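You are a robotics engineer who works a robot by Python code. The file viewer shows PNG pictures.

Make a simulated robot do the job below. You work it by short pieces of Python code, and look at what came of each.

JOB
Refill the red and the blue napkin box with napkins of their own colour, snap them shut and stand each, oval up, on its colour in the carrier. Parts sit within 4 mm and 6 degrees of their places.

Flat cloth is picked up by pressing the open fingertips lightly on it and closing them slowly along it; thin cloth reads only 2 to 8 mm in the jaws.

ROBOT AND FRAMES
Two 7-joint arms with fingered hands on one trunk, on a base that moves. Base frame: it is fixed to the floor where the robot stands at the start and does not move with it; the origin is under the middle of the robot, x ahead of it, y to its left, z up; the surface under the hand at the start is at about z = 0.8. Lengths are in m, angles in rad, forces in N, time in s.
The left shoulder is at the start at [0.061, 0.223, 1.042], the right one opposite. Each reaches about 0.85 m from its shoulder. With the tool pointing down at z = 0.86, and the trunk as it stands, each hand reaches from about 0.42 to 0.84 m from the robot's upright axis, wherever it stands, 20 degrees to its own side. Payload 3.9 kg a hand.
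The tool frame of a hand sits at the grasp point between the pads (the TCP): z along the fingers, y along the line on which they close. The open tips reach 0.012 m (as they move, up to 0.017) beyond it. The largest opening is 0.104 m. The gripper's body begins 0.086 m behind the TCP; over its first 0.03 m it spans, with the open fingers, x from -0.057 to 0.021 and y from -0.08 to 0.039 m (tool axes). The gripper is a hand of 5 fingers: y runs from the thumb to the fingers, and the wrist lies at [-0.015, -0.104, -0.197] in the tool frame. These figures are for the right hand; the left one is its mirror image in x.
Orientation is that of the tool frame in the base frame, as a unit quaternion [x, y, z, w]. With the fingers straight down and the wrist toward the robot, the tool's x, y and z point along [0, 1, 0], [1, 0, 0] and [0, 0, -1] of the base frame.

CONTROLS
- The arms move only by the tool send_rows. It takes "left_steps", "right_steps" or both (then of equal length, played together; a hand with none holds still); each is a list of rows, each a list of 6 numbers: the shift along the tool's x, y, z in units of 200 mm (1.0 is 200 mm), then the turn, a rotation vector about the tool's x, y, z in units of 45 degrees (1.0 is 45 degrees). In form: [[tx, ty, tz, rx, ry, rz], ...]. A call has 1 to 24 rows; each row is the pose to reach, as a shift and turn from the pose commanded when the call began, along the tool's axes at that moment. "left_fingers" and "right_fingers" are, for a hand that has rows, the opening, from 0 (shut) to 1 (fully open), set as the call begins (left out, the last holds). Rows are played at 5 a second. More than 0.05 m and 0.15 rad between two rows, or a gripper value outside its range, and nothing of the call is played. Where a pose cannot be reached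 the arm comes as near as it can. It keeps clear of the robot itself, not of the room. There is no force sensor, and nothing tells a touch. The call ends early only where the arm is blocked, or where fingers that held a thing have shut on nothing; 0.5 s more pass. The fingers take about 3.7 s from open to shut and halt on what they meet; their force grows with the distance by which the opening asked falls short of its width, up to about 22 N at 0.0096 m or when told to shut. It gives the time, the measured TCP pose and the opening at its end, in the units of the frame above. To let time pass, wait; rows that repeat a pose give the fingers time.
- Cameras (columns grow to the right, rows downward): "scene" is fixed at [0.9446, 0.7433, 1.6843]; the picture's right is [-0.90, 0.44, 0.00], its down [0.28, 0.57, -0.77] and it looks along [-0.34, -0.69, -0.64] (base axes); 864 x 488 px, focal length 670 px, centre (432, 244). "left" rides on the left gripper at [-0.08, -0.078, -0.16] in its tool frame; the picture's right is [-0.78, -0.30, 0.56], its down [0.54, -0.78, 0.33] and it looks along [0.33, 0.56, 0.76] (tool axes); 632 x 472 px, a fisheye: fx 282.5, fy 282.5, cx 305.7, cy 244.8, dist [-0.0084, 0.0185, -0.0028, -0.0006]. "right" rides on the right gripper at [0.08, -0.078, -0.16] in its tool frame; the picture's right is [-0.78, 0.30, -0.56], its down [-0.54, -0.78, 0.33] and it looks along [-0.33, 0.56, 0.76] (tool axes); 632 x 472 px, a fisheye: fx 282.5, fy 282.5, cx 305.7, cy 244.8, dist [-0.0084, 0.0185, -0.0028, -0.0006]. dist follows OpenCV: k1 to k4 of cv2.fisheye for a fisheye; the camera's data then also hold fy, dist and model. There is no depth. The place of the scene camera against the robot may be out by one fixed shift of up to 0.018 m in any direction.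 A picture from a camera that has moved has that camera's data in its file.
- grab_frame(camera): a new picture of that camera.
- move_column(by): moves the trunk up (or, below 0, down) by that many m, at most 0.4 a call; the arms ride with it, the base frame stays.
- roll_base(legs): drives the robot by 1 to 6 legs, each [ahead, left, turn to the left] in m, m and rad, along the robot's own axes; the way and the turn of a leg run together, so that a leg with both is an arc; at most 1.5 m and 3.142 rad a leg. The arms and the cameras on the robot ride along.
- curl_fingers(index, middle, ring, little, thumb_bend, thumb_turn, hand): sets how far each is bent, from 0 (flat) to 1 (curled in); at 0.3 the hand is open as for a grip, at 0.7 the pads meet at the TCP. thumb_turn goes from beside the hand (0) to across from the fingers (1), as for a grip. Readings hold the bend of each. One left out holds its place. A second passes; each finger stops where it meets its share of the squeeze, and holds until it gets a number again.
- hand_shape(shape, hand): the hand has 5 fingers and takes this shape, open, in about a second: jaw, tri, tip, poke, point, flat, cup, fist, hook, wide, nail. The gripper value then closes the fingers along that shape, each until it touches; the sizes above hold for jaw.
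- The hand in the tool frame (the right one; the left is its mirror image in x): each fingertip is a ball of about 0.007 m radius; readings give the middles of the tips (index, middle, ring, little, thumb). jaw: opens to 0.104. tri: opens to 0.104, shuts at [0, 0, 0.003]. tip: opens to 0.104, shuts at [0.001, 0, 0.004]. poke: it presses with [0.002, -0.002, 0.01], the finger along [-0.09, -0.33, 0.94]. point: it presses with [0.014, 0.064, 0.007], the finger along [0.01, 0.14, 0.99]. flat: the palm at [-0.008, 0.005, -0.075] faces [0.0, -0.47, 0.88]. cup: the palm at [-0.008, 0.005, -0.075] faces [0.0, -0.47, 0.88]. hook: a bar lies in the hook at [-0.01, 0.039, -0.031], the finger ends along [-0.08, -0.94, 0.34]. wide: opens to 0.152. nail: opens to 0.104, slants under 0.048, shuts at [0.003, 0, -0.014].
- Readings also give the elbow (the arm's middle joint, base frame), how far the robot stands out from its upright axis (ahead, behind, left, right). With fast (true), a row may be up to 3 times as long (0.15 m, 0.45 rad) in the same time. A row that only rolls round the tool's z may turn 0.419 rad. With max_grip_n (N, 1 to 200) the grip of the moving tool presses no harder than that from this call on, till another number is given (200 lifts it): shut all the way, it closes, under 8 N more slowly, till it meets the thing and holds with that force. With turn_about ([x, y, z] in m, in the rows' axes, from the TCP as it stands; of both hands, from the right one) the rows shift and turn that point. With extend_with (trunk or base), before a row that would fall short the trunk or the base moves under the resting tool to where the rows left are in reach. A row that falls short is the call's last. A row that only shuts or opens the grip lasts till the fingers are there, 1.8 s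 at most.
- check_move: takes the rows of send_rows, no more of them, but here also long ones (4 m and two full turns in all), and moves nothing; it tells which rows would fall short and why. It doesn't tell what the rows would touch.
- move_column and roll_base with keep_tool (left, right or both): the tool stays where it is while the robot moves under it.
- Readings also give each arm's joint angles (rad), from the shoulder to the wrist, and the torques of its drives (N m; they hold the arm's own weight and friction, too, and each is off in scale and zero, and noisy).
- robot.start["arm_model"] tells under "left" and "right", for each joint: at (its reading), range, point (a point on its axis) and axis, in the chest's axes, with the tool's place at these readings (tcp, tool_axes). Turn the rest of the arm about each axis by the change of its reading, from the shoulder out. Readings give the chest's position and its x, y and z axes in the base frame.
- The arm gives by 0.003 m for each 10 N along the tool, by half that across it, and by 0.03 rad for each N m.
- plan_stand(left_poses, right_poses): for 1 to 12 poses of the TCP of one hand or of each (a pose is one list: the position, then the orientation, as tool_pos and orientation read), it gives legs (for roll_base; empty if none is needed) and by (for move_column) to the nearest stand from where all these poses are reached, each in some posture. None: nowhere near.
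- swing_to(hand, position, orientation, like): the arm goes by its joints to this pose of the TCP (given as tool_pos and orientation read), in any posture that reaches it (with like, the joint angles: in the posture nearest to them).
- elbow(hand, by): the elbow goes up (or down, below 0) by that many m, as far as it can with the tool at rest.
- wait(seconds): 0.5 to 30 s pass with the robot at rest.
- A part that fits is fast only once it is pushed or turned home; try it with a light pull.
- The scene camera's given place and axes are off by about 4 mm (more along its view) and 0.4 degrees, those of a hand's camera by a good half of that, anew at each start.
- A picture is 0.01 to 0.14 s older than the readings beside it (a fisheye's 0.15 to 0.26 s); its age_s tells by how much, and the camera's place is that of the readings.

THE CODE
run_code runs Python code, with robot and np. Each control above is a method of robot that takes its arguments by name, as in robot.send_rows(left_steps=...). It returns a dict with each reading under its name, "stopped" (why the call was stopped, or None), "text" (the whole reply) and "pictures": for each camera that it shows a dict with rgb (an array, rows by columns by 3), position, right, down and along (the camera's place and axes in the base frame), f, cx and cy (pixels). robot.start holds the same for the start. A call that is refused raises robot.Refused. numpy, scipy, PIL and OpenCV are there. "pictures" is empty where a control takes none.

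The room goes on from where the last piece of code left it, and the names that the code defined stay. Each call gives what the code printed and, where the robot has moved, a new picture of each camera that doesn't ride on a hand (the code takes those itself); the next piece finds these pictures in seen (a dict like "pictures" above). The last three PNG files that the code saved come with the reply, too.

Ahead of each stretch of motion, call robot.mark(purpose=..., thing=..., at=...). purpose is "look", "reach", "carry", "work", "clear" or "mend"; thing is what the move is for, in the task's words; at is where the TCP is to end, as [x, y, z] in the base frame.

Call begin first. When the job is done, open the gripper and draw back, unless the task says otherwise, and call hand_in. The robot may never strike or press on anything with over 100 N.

Request:
begin()

```text
The code runs in /workdir/runs/start0.
clock: 0.0
left_tool_pos: [0.577, 0.1071, 1.1084]
left_orientation: [0.706, 0.708, 0.0, 0.0]
left_width: 0.1034
left_shape: jaw
left_bend: [0.3, 0.3, 0.3, 0.3, 0.3, 0.97]
left_fingertips: [[-0.006, 0.0585, 0.0031], [0.0107, 0.0588, 0.0042], [0.0282, 0.0596, 0.0001], [0.0427, 0.0571, -0.019], [0.0004, -0.059, 0.0018]]
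left_joint angles: [1.848, 0.305, -0.787, 1.449, 0.913, -2.012, 0.778]
left_joint torques: [15.25, 1.26, 5.93, 0.86, -0.5, 0.7, 0.05]
left_elbow: [0.3744, 0.3083, 1.0877]
right_tool_pos: [0.4689, -0.3744, 1.1144]
right_orientation: [0.707, 0.708, 0.0, -0.001]
right_width: 0.1037
right_shape: jaw
right_bend: [0.3, 0.3, 0.3, 0.3, 0.3, 0.97]
right_fingertips: [[0.0063, 0.0576, 0.003], [-0.011, 0.0586, 0.0038], [-0.0273, 0.0591, 0.0], [-0.0431, 0.0575, -0.0191], [0.0, -0.0585, 0.0023]]
right_joint angles: [0.164, 2.211, 0.393, 1.733, 2.039, -1.161, 0.396]
right_joint torques: [10.54, 14.85, 4.97, -2.72, -0.3, 0.81, -0.11]
right_elbow: [0.0801, -0.4813, 1.2444]
trunk travel left (down, up): [-0.167, 0.224]
robot x, y, heading: [0.0005, -0.0021, 0.003]
stands out: [0.654, 0.426, 0.385, 0.56]
chest position: [0.0234, -0.0012, 1.0473]
chest axes: [[0.9836, 0.0002, -0.1801], [0.0, 1.0, 0.0013], [0.1801, -0.0012, 0.9836]]
at 0 s; pictures: scene
```

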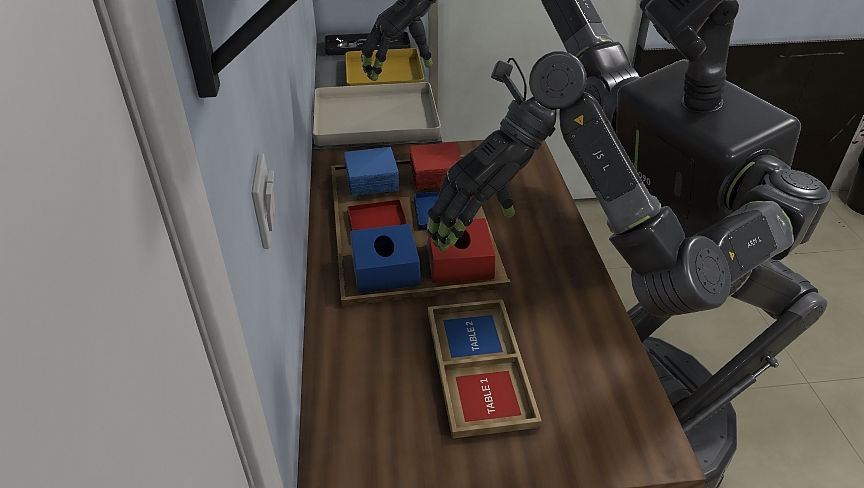

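```python
from PIL import Image
import cv2
print(robot.start.keys())
print(robot.start["arm_model"])
P={}
for c in ["scene","left","right"]:
    r=robot.grab_frame(camera=c)
    p=r["pictures"][c]; P[c]=p
    print(c,{k:v for k,v in p.items() if k!="rgb"})
im=Image.fromarray(P["scene"]["rgb"]).crop((310,120,560,450)).resize((1000,1320),Image.LANCZOS); im.save("s.png")
Image.fromarray(P["left"]["rgb"]).resize((1264,944),Image.LANCZOS).save("l.png")
Image.fromarray(P["right"]["rgb"]).resize((1264,944),Image.LANCZOS).save("r.png")
```

```text
dict_keys(['stopped', 'text', 'clock', 'left_tool_pos', 'left_orientation', 'left_width', 'left_shape', 'left_bend', 'left_fingertips', 'left_joint angles', 'left_joint torques', 'left_elbow', 'right_tool_pos', 'right_orientation', 'right_width', 'right_shape', 'right_bend', 'right_fingertips', 'right_joint angles', 'right_joint torques', 'right_elbow', 'trunk travel left (down, up)', 'robot x, y, heading', 'stands out', 'chest position', 'chest axes', 'pictures', 'arm_model'])
{'left': {'at': [1.84795, 0.30578, -0.78749, 1.44827, 0.91298, -2.01202, 0.77789], 'range': [[-1.15192, 2.96706], [-0.40143, 2.56563], [-2.56563, 2.56563], [0.03491, 2.51327], [-2.86234, 2.86234], [-2.00713, 2.00713], [-3.00197, 3.00197]], 'point': [[0.0381, 0.1548, 0.0002], [0.0381, 0.2244, 0.0001], [0.1282, 0.254, 0.0259], [0.3387, 0.3095, 0.1007], [0.3687, 0.2559, 0.1781], [0.3939, 0.1258, 0.3353], [0.4344, 0.1257, 0.2981]], 'axis': [[-0.0002, -1.0, 0.0012], [-0.2753, 0.0012, 0.9614], [-0.9168, -0.3012, -0.2622], [0.3992, -0.6738, -0.6219], [-0.1227, 0.6329, -0.7645], [-0.4749, -0.7138, -0.5148], [-0.7357, 0.001, 0.6774]], 'slides': [False, False, False, False, False, False, False], 'tcp': [0.5322, 0.1105, 0.1601], 'tool_axes': [[-0.0006, 1.0, -0.0021], [0.9837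, 0.001, 0.1799], [0.1799, -0.002, -0.9837]]}, 'right': {'at': [0.16354, 2.21168, 0.39183, 1.73241, 2.03889, -1.16117, 0.39584], 'range': [[-1.15192, 2.96706], [-0.40143, 2.56563], [-2.56563, 2.56563], [0.03491, 2.51327], [-2.86234, 2.86234], [-2.00713, 2.00713], [-3.00197, 3.00197]], 'point': [[0.038, -0.1522, 0.0006], [0.038, -0.2217, 0.0007], [0.0283, -0.3004, 0.0587], [0.0229, -0.4795, 0.2033], [0.1075, -0.4603, 0.2505], [0.2856, -0.3874, 0.3231], [0.3261, -0.3874, 0.2858]], 'axis': [[-0.0002, -1.0, 0.0012], [-0.9864, 0.0, -0.1646], [-0.0986, -0.8008, 0.5908], [-0.4985, 0.5535, 0.6671], [0.8659, 0.3546, 0.3528], [0.2617, -0.9223, 0.2845], [0.7358, -0.0001, -0.6772]], 'slides': [False, False, False, False, False, False, False], 'tcp': [0.4239, -0.3724, 0.1479], 'tool_axes': [[-0.0006, 1.0, -0.0008], [0.9836, 0.0008, 0.1801], [0.1801, -0.0006, -0.9836]]}}
scene {'position': array([0.9446, 0.7433, 1.6843]), 'right': array([-0.8968,  0.4424,  0.    ]), 'down': array([ 0.2815,  0.5706, -0.7715]), 'along': array([-0.3413, -0.6919, -0.6362]), 'f': 670.4, 'cx': 432.0, 'cy': 244.0, 'age_s': 0.11}
left {'position': array([0.5022, 0.0255, 1.2689]), 'right': array([-0.2948, -0.7772, -0.5559]), 'down': array([-0.7777,  0.5332, -0.3331]), 'along': array([ 0.5552,  0.3341, -0.7617]), 'f': 282.5, 'cx': 305.7, 'cy': 244.8, 'fy': 282.5, 'dist': array([-0.0084,  0.0185, -0.0028, -0.0006]), 'model': 'fisheye', 'age_s': 0.168}
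right {'position': array([ 0.3921, -0.2943,  1.2754]), 'right': array([ 0.2976, -0.7766,  0.5553]), 'down': array([-0.7777, -0.5346, -0.3308]), 'along': array([ 0.5537, -0.3335, -0.763 ]), 'f': 282.5, 'cx': 305.7, 'cy': 244.8, 'fy': 282.5, 'dist': array([-0.0084,  0.0185, -0.0028, -0.0006]), 'model': 'fisheye', 'age_s': 0.238}
at 0 s; pictures: s.png, l.png, r.png
```

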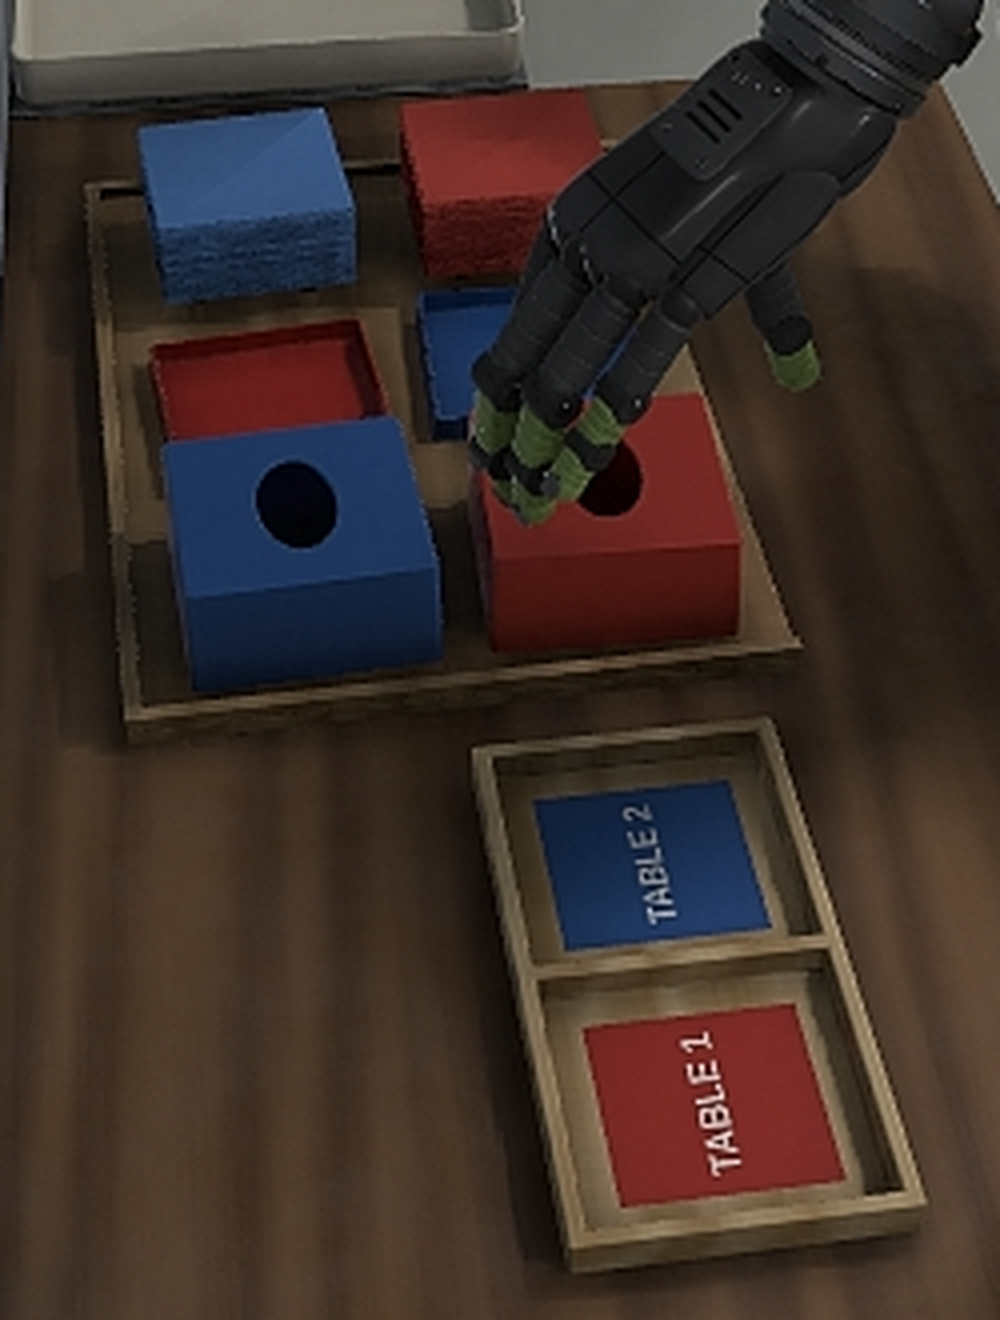

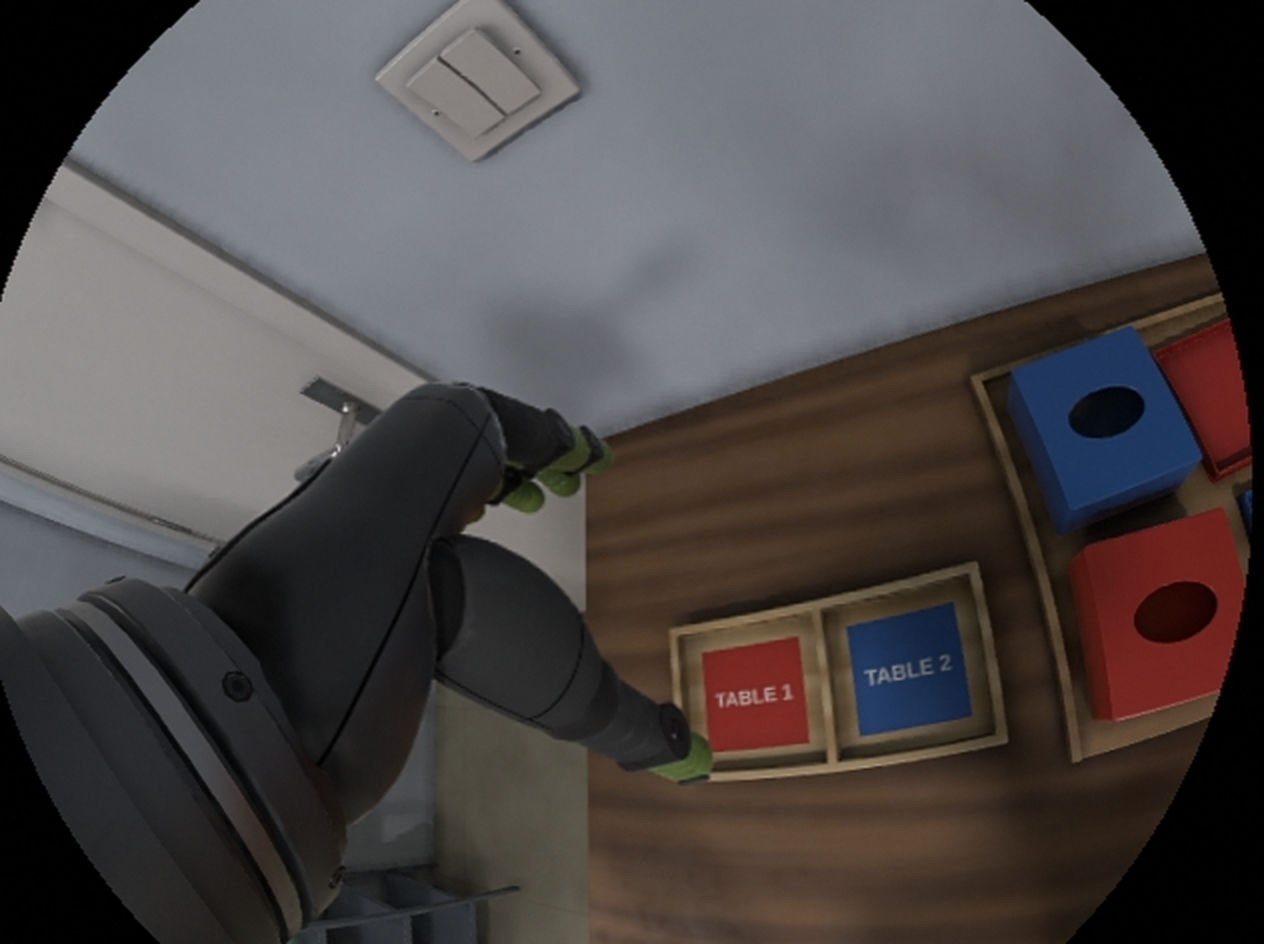

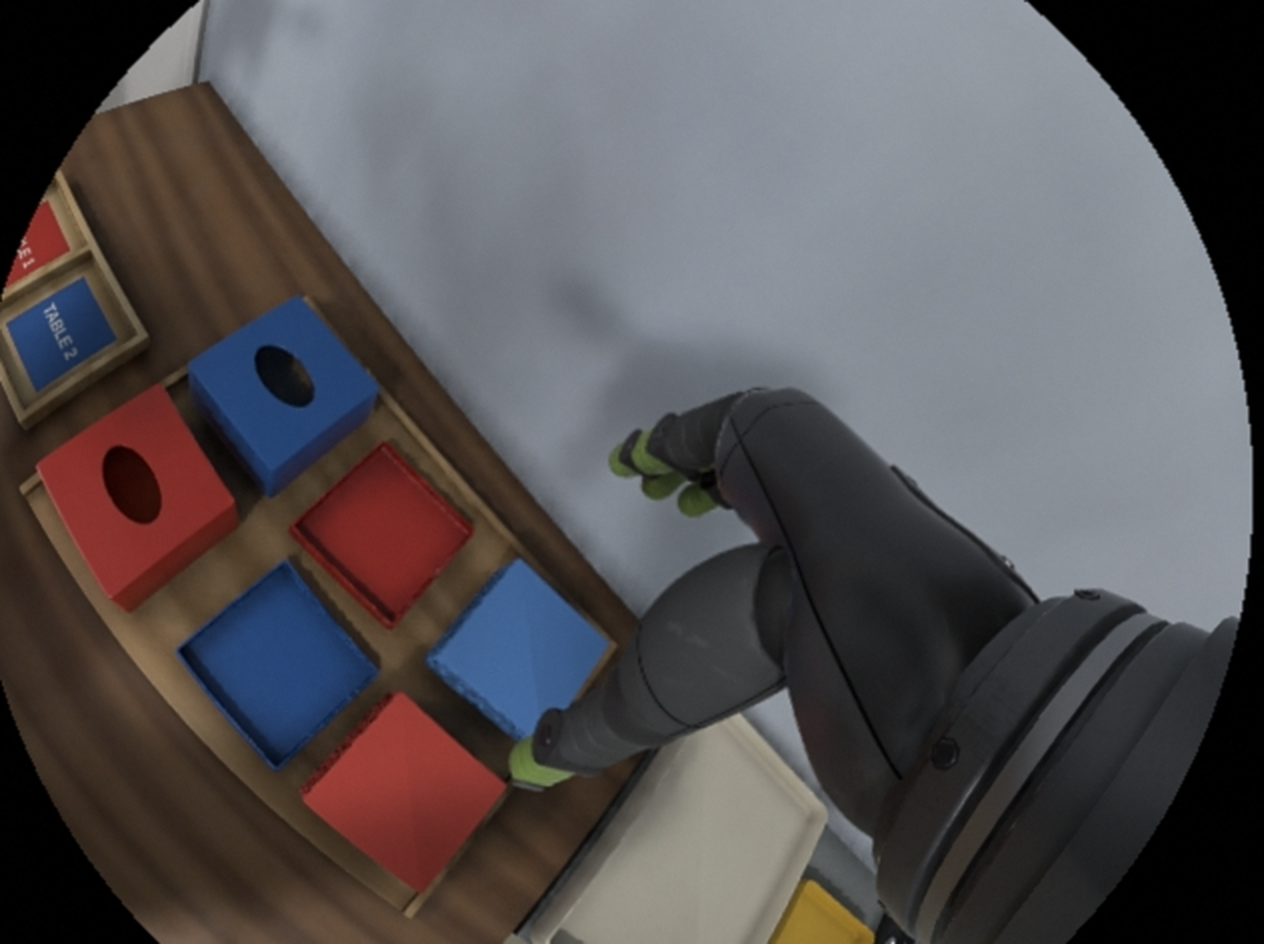

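```python
from PIL import ImageDraw
from scipy.spatial.transform import Rotation as Rot
from scipy.optimize import least_squares
def proj(p,X):
    X=np.atleast_2d(np.array(X,float)); d=X-p["position"]
    x=d@p["right"]; y=d@p["down"]; z=d@p["along"]
    if p.get("model")=="fisheye":
        r=np.hypot(x,y); th=np.arctan2(r,z); k=p["dist"]
        td=th*(1+k[0]*th**2+k[1]*th**4+k[2]*th**6+k[3]*th**8)
        s=td/np.maximum(r,1e-9)
        return np.stack([p["cx"]+p["f"]*x*s,p["cy"]+p["fy"]*y*s],1)
    return np.stack([p["cx"]+p["f"]*x/z,p["cy"]+p["f"]*y/z],1)
def ray(p,u,v):
    a=(u-p["cx"])/p["f"]; b=(v-p["cy"])/p["f"]
    if p.get("model")=="fisheye":
        td=np.hypot(a,b); th=td; k=p["dist"]
        for _ in range(20):
            th=td/(1+k[0]*th**2+k[1]*th**4+k[2]*th**6+k[3]*th**8)
        d=np.sin(th)*(a*p["right"]+b*p["down"])/max(td,1e-9)+np.cos(th)*p["along"]
    else: d=a*p["right"]+b*p["down"]+p["along"]
    return d/np.linalg.norm(d)
def onz(p,u,v,z):
    d=ray(p,u,v); return p["position"]+d*(z-p["position"][2])/d[2]
def tri(obs):
    A=np.zeros((3,3));b=np.zeros(3)
    for p,u,v in obs:
        d=ray(p,u,v);M=np.eye(3)-np.outer(d,d);A+=M;b+=M@p["position"]
    X=np.linalg.solve(A,b)
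    return X,[np.round(proj(p,X)[0]-[u,v],1) for p,u,v in obs]
def crop(p,box,s,name,grid=10,gain=1.0,lines=None,gamma=1.0):
    x0,y0,x1,y1=box
    a=np.clip(255*((p["rgb"].astype(float)*gain/255)**gamma),0,255).astype(np.uint8)
    im=Image.fromarray(a).crop(box).resize(((x1-x0)*s,(y1-y0)*s),Image.BICUBIC)
    d=ImageDraw.Draw(im)
    if grid:
        for x in range((x0//grid+1)*grid,x1,grid):
            d.line([((x-x0)*s,0),((x-x0)*s,8)],fill="yellow"); d.text(((x-x0)*s-8,9),str(x),fill="yellow")
        for y in range((y0//grid+1)*grid,y1,grid):
            d.line([(0,(y-y0)*s),(8,(y-y0)*s)],fill="yellow"); d.text((10,(y-y0)*s-5),str(y),fill="yellow")
    if lines:
        for L,col in lines:
            L=np.array(L,float)
            pts=np.concatenate([np.linspace(L[i],L[i+1],8) for i in range(len(L)-1)])
            uv=(proj(p,pts)-[x0,y0])*s
            d.line([tuple(q) for q in uv],fill=col,width=1)
    im.save(name)
crop(P["right"],(0,130,200,320),6,"a.png",gamma=0.7)
crop(P["right"],(80,210,320,460),5,"b.png",gamma=0.7)
crop(P["scene"],(325,130,520,310),6,"c.png",gamma=0.7)
```

```text
at 0 s; pictures: a.png, b.png, c.png
```

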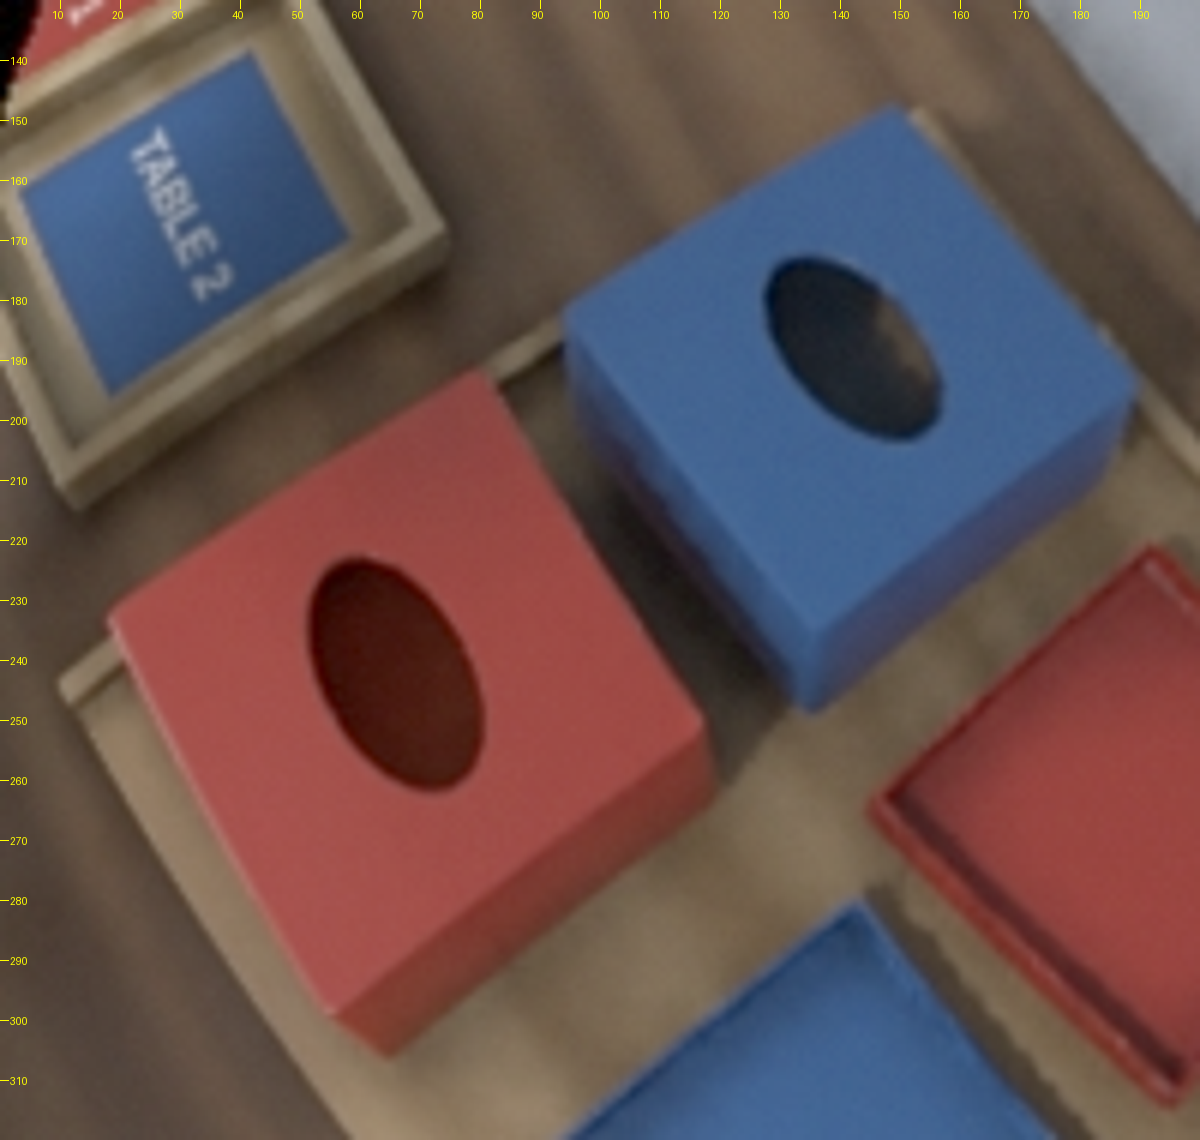

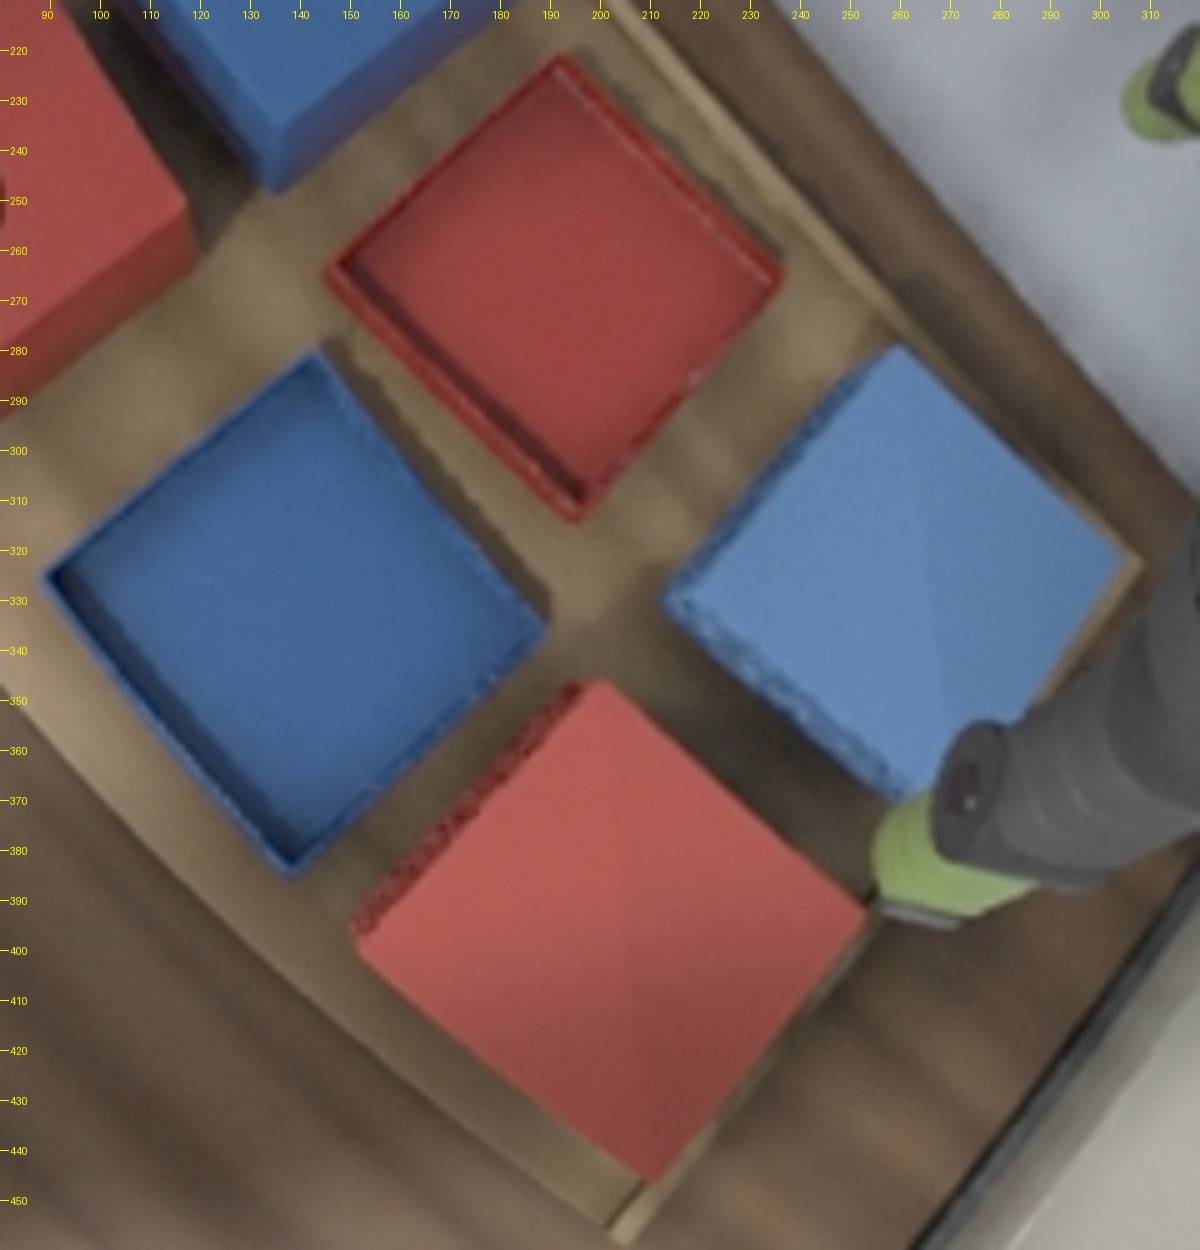

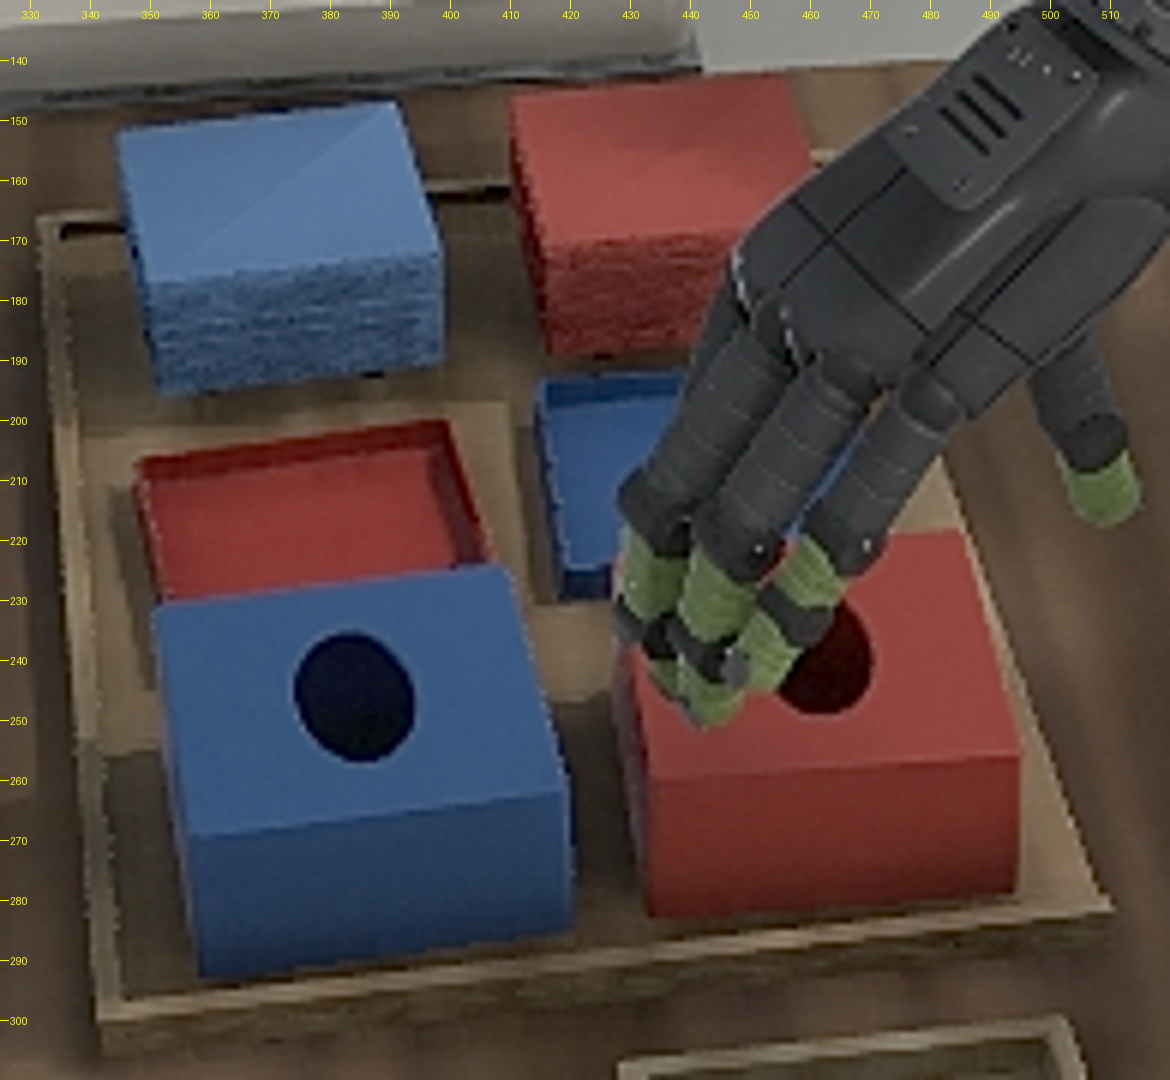

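```python
crop(P["left"],(470,140,632,390),5,"a.png",gamma=0.7)
crop(P["left"],(325,270,515,400),6,"b.png",gamma=0.7)
crop(P["scene"],(415,290,555,445),7,"c.png",gamma=0.7)
```

```text
at 0 s; pictures: a.png, b.png, c.png
```

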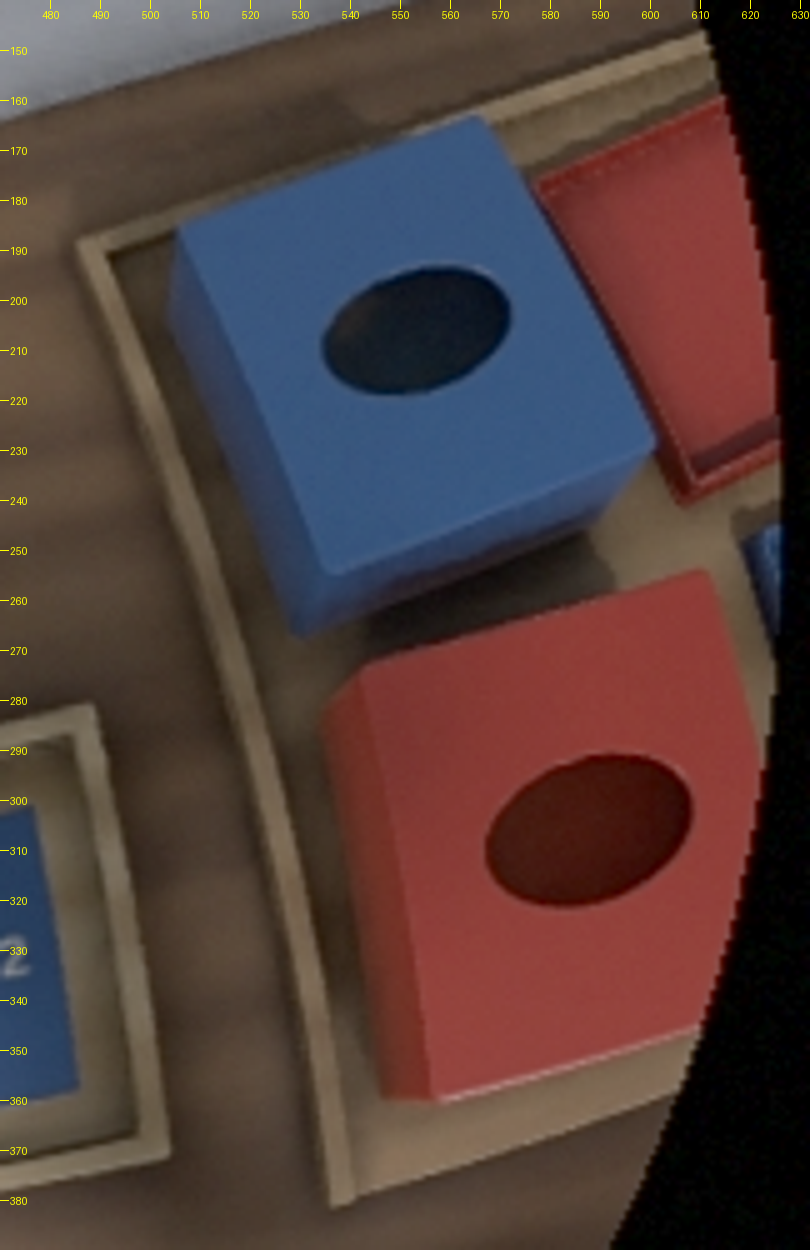

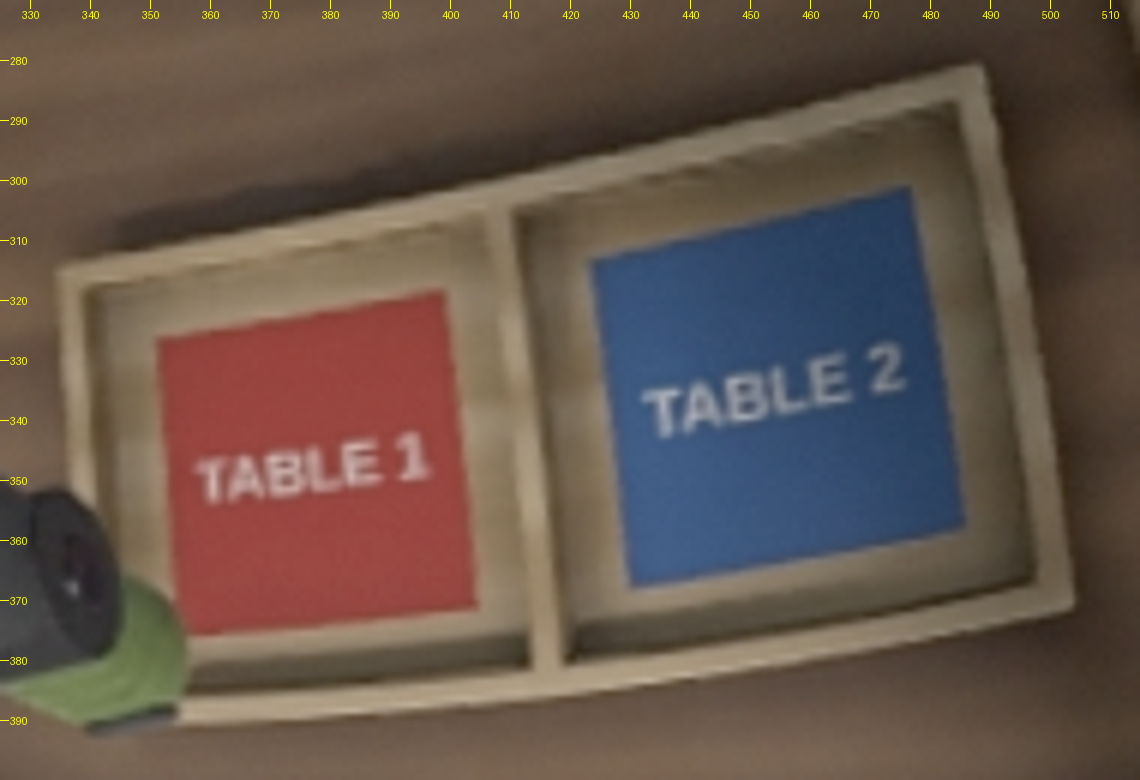

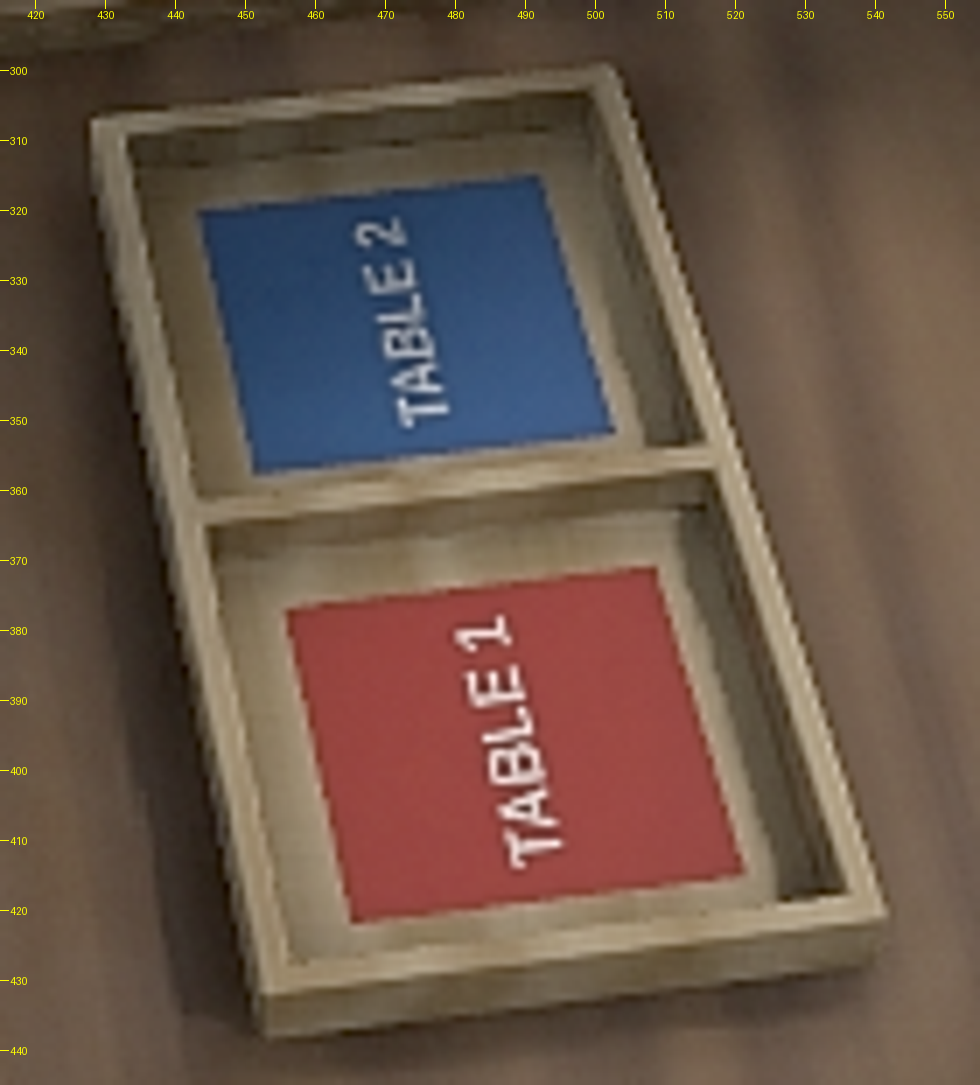

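```python
O={}
def add(cam,org,s,d):
    for k,(u,v) in d.items(): O.setdefault(k,[]).append((cam,org[0]+u/s,org[1]+v/s))
add("right",(0,130),6,dict(bcFL=(897,102),bcFR=(1139,383),bcNR=(815,637),bcNL=(562,313),bcbNR=(808,716),rcFL=(480,367),rcFR=(704,720),rcNR=(335,1017),rcNL=(106,619),rcbNR=(388,1060),rcbFR=(716,790),blFL=(250,50),blFR=(351,237),blNR=(111,398),blNL=(16,192),caFR=(447,230),caNR=(68,490)))
add("right",(80,210),5,dict(rbFL=(560,52),rbFR=(785,272),rbNR=(582,512),rbNL=(328,264),bbFL=(316,349),bbFR=(549,627),bbNR=(291,880),bbNL=(40,577),bsFL=(899,343),bsFR=(1124,560),bsNL=(686,592),rsFL=(603,678),rsFR=(868,914),rsNR=(655,1185),rsNL=(357,947)))
add("scene",(325,130),6,dict(bsFR=(117,132),bsNR=(396,101),bsNL=(441,250),bsFL=(148,283),bsbFL=(160,397),bsbNL=(444,362),rsFR=(510,98),rsNR=(785,73),rsFL=(545,245),rsbFL=(552,358),rbFR=(136,458),rbNR=(447,420),bbFR=(535,380),bbFL=(560,570),bbbFL=(562,600),bcFR=(154,604),bcNR=(505,564),bcNL=(570,787),bcFL=(190,838),bcbFL=(201,978),bcbNL=(572,930),rcNR=(962,530),rcNL=(1020,753),rcFL=(648,782),rcbFL=(650,918),rcbNL=(1015,891)))
add("left",(470,140),5,dict(bcFL=(178,226),bcFR=(481,114),bcNR=(656,441),bcNL=(333,574),bcbNL=(299,638),rcFL=(363,665),rcFR=(708,568),rcNL=(437,1102),rcbFL=(323,708),rcbNL=(383,1098)))
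add("left",(325,270),6,dict(rlFL=(157,339),rlFR=(444,290),rlNR=(478,607),blFL=(590,260),blFR=(910,185),blNR=(966,526),blNL=(630,590),caFL=(55,270),caFR=(982,63),caNR=(1075,605)))
add("scene",(415,290),7,dict(blFR=(197,211),blNR=(540,174),blNL=(616,432),blFL=(254,475),rlFR=(285,609),rlNR=(655,566),rlNL=(747,873),rlFL=(352,923),caFR=(91,120),caNR=(611,64),caNL=(887,912),caFL=(258,995)))
def adj(p,c):
    q=dict(p); Rm=Rot.from_rotvec(c[3:]).as_matrix()
    q["position"]=p["position"]+c[:3]
    for k in("right","down","along"): q[k]=Rm@p[k]
    return q
keys=[k for k in O if len(O[k])>1]
X0=np.array([tri([(P[c],u,v) for c,u,v in O[k]])[0] for k in keys])
cams=["scene","left","right"]
def res(x):
    C={c:adj(P[c],x[6*i:6*i+6]) for i,c in enumerate(cams)}
    X=x[18:].reshape(-1,3); r=[]
    for k,Xk in zip(keys,X):
        for c,u,v in O[k]: r+=list((proj(C[c],Xk)[0]-[u,v])/0.4)
    r+=list(x[0:3]/0.011)+list(x[3:6]/0.006)+list(x[6:9]/0.002)+list(x[9:12]/0.004)+list(x[12:15]/0.002)+list(x[15:18]/0.004)
    return np.array(r)
s=least_squares(res,np.r_[np.zeros(18),X0.ravel()])
print(s.cost,np.round(s.x[:18].reshape(3,6),4))
C={c:adj(P[c],s.x[6*i:6*i+6]) for i,c in enumerate(cams)}
XX=dict(zip(keys,s.x[18:].reshape(-1,3)))
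for k in sorted(keys): print(k,np.round(XX[k],4),[np.round(proj(C[c],XX[k])[0]-[u,v],1).tolist() for c,u,v in O[k]])
```

```text
25.03551744829992 [[-0.0013 -0.0087 -0.0083 -0.0026 -0.0061 -0.0005]
 [-0.0015  0.0018 -0.0015  0.0012  0.0016 -0.0012]
 [ 0.0015 -0.0015  0.0018  0.0025 -0.0001 -0.0008]]
bbFL [ 0.4902 -0.2572  0.8273] [[0.3, -0.1], [0.4, 0.1]]
bbFR [ 0.4509 -0.3627  0.8281] [[0.0, -0.0], [0.1, 0.0]]
bcFL [ 0.6704 -0.1365  0.8726] [[-0.2, 0.2], [-0.0, -0.0], [-0.0, -0.2]]
bcFR [ 0.6393 -0.2468  0.8727] [[-0.1, 0.1], [0.1, 0.2], [0.0, -0.3]]
bcNL [ 0.5589 -0.1069  0.8728] [[-0.1, 0.0], [-0.5, -0.2], [-0.1, 0.3]]
bcNR [ 0.5294 -0.2168  0.8718] [[0.4, -0.4], [-0.1, -0.0], [0.2, 0.6]]
bcbNL [ 0.5584 -0.1063  0.813 ] [[0.2, 0.1], [0.0, -0.2]]
blFL [0.5894 0.0783 0.8133] [[0.1, -0.1], [0.1, 0.0], [0.0, 0.0]]
blFR [ 0.562  -0.0054  0.8137] [[0.1, -0.0], [0.0, 0.1], [0.0, 0.0]]
blNL [0.5051 0.1057 0.8135] [[-0.0, -0.2], [0.2, 0.0], [0.1, 0.1]]
blNR [0.4781 0.0218 0.8131] [[-0.2, -0.0], [0.1, 0.2], [-0.3, 0.1]]
bsFL [ 0.577  -0.4157  0.877 ] [[-0.0, 0.0], [-0.0, -0.0]]
bsFR [ 0.5501 -0.52    0.8747] [[-0.1, 0.1], [-0.2, -0.1]]
bsNL [ 0.4736 -0.3876  0.876 ] [[0.5, -0.3], [0.8, 0.2]]
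caFL [0.6602 0.2169 0.8271] [[0.1, -0.5], [0.5, 0.1]]
caFR [ 0.577  -0.0362  0.8256] [[-0.2, 0.2], [-0.1, -0.1], [-0.1, -0.1]]
caNR [0.4479 0.0058 0.8246] [[-0.7, 0.0], [0.3, -0.3], [-0.2, 0.3]]
rbFR [ 0.5989 -0.381   0.8299] [[-0.0, 0.0], [-0.0, -0.0]]
rbNR [ 0.4893 -0.3563  0.8268] [[-0.0, 0.0], [-0.1, -0.0]]
rcFL [ 0.5346 -0.0996  0.8716] [[0.4, 0.2], [0.3, -0.4], [-0.5, 0.1]]
rcFR [ 0.4942 -0.2055  0.8737] [[-0.4, 0.3], [-0.2, -0.4]]
rcNL [ 0.4262 -0.0598  0.8713] [[0.5, -0.1], [0.4, -0.2], [-0.1, 0.1]]
rcNR [ 0.3869 -0.1671  0.8705] [[-0.2, 0.1], [-0.3, 0.0]]
rcbFL [ 0.5355 -0.0997  0.8145] [[-0.3, -0.1], [-0.0, 0.3]]
rcbNL [ 0.4263 -0.0582  0.8147] [[0.0, 0.0], [-0.0, -0.0]]
rlFL [0.6295 0.201  0.8136] [[-0.0, 0.1], [-0.1, -0.0]]
rlFR [0.6021 0.1179 0.8139] [[-0.0, 0.1], [-0.1, -0.0]]
rlNR [0.5186 0.145  0.8136] [[-0.0, 0.3], [-0.3, 0.0]]
rsFL [ 0.4392 -0.3757  0.8754] [[0.1, -0.1], [0.2, 0.1]]
rsFR [ 0.4071 -0.4779  0.8729] [[-0.2, 0.1], [-0.3, -0.1]]
rsNR [ 0.3054 -0.4463  0.873 ] [[-0.1, 0.1], [-0.3, 0.0]]
at 0 s; pictures: none, as the robot has not moved
```

```python
def sq(pts):
    # pts FL,FR,NR,NL
    p=np.array(pts)[:,:2]; c=p.mean(0)
    ex=((p[0]-p[3])+(p[1]-p[2]))/2; ey=((p[0]-p[1])+(p[3]-p[2]))/2
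    return np.round(c,4),round(np.linalg.norm(ex),4),round(np.linalg.norm(ey),4),round(np.degrees(np.arctan2(ex[1],ex[0])),2),round(np.degrees(np.arctan2(-ey[0],ey[1])),2)
def pz(k,z): return np.mean([onz(C[c],u,v,z) for c,u,v in O[k]],0)
for n,z in dict(bc=.8725,rc=.872,bb=.828,rb=.828,bs=.875,rs=.874,bl=.8135,rl=.8135,ca=.826).items():
    print(n,sq([pz(n+k,z) for k in("FL","FR","NR","NL")]))
for n,z in dict(bb=.828,rb=.828,rs=.874).items():
    print(n,"right only",sq([[onz(C[c],u,v,z) for c,u,v in O[n+k] if c=="right"][0] for k in("FL","FR","NR","NL")]))
def zat(p,u,v,xy):
    d=ray(p,u,v); t=np.dot(np.array(xy[:2])-p["position"][:2],d[:2])/np.dot(d[:2],d[:2]); return p["position"]+t*d
for k,t in [("bsbFL","bsFL"),("bsbNL","bsNL"),("rsbFL","rsFL"),("bbbFL","bbFL"),("bcbFL","bcFL"),("rcbFL","rcFL")]:
    c,u,v=[o for o in O[k] if o[0]=="scene"][0]; print(k,zat(C[c],u,v,XX[t]))
def ortho(p,z,ctr,half,res_=0.0005,yaw=0,gamma=0.7):
    n=int(2*half[0]/res_); m=int(2*half[1]/res_)
    a=half[0]-(np.arange(n)+.5)*res_; b=half[1]-(np.arange(m)+.5)*res_
    A,B=np.meshgrid(a,b,indexing="ij"); cs,sn=np.cos(np.radians(yaw)),np.sin(np.radians(yaw))
    X=np.stack([ctr[0]+A*cs-B*sn,ctr[1]+A*sn+B*cs,np.full_like(A,z)],-1).reshape(-1,3)
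    uv=(proj(p,X)-0.5).reshape(n,m,2).astype(np.float32)
    im=cv2.remap(p["rgb"],uv[...,0],uv[...,1],cv2.INTER_CUBIC)
    return (255*(im/255.)**gamma).astype(np.uint8)
Image.fromarray(ortho(C["right"],.828,(0.5,-0.17),(0.32,0.5),0.0007)).save("a.png")
crop(P["right"],(135,210,245,325),10,"b.png",gamma=0.7)
crop(P["scene"],(340,165,450,240),12,"c.png",gamma=0.55)
# wall line, table edges
for u,v in[(297,480),(311,150),(705,480),(545,140)]: print(onz(C["scene"],u,v,0.807))
```

```text
bc (array([ 0.5995, -0.1767]), np.float64(0.1148), np.float64(0.1141), np.float64(-15.22), np.float64(-15.41))
rc (array([ 0.4608, -0.1328]), np.float64(0.1147), np.float64(0.114), np.float64(-20.13), np.float64(-20.42))
bb (array([ 0.4165, -0.2902]), np.float64(0.1152), np.float64(0.1134), np.float64(-20.02), np.float64(-20.75))
rb (array([ 0.5569, -0.3142]), np.float64(0.1127), np.float64(0.1124), np.float64(-13.84), np.float64(-13.08))
bs (array([ 0.5121, -0.4546]), np.float64(0.1067), np.float64(0.1059), np.float64(-15.21), np.float64(-14.45))
rs (array([ 0.3726, -0.4108]), np.float64(0.106), np.float64(0.1056), np.float64(-17.72), np.float64(-17.76))
bl (array([0.5336, 0.0501]), np.float64(0.0884), np.float64(0.0881), np.float64(-17.94), np.float64(-17.95))
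rl (array([0.5738, 0.173 ]), np.float64(0.0882), np.float64(0.0875), np.float64(-18.07), np.float64(-17.99))
ca (array([0.5537, 0.111 ]), np.float64(0.1362), np.float64(0.2655), np.float64(-17.65), np.float64(-18.02))
bb right only (array([ 0.4163, -0.2902]), np.float64(0.1148), np.float64(0.1132), np.float64(-20.06), np.float64(-20.59))
rb right only (array([ 0.557 , -0.3141]), np.float64(0.113), np.float64(0.1122), np.float64(-13.32), np.float64(-12.99))
rs right only (array([ 0.3727, -0.4109]), np.float64(0.1059), np.float64(0.107), np.float64(-17.48), np.float64(-17.57))
bsbFL [ 0.57675768 -0.41564886  0.82736152]
bsbNL [ 0.47586137 -0.38855975  0.82789254]
rsbFL [ 0.43830867 -0.37533195  0.82608701]
bbbFL [ 0.49052155 -0.25735292  0.81439842]
bcbFL [ 0.67136974 -0.13685347  0.81484883]
rcbFL [ 0.53478692 -0.0996718   0.81401012]
[0.88924501 0.17631833 0.807     ]
[ 0.58699653 -0.67163127  0.807     ]
[0.3688067  0.43597451 0.807     ]
[ 0.04846003 -0.45146986  0.807     ]
at 0 s; pictures: a.png, b.png, c.png
```

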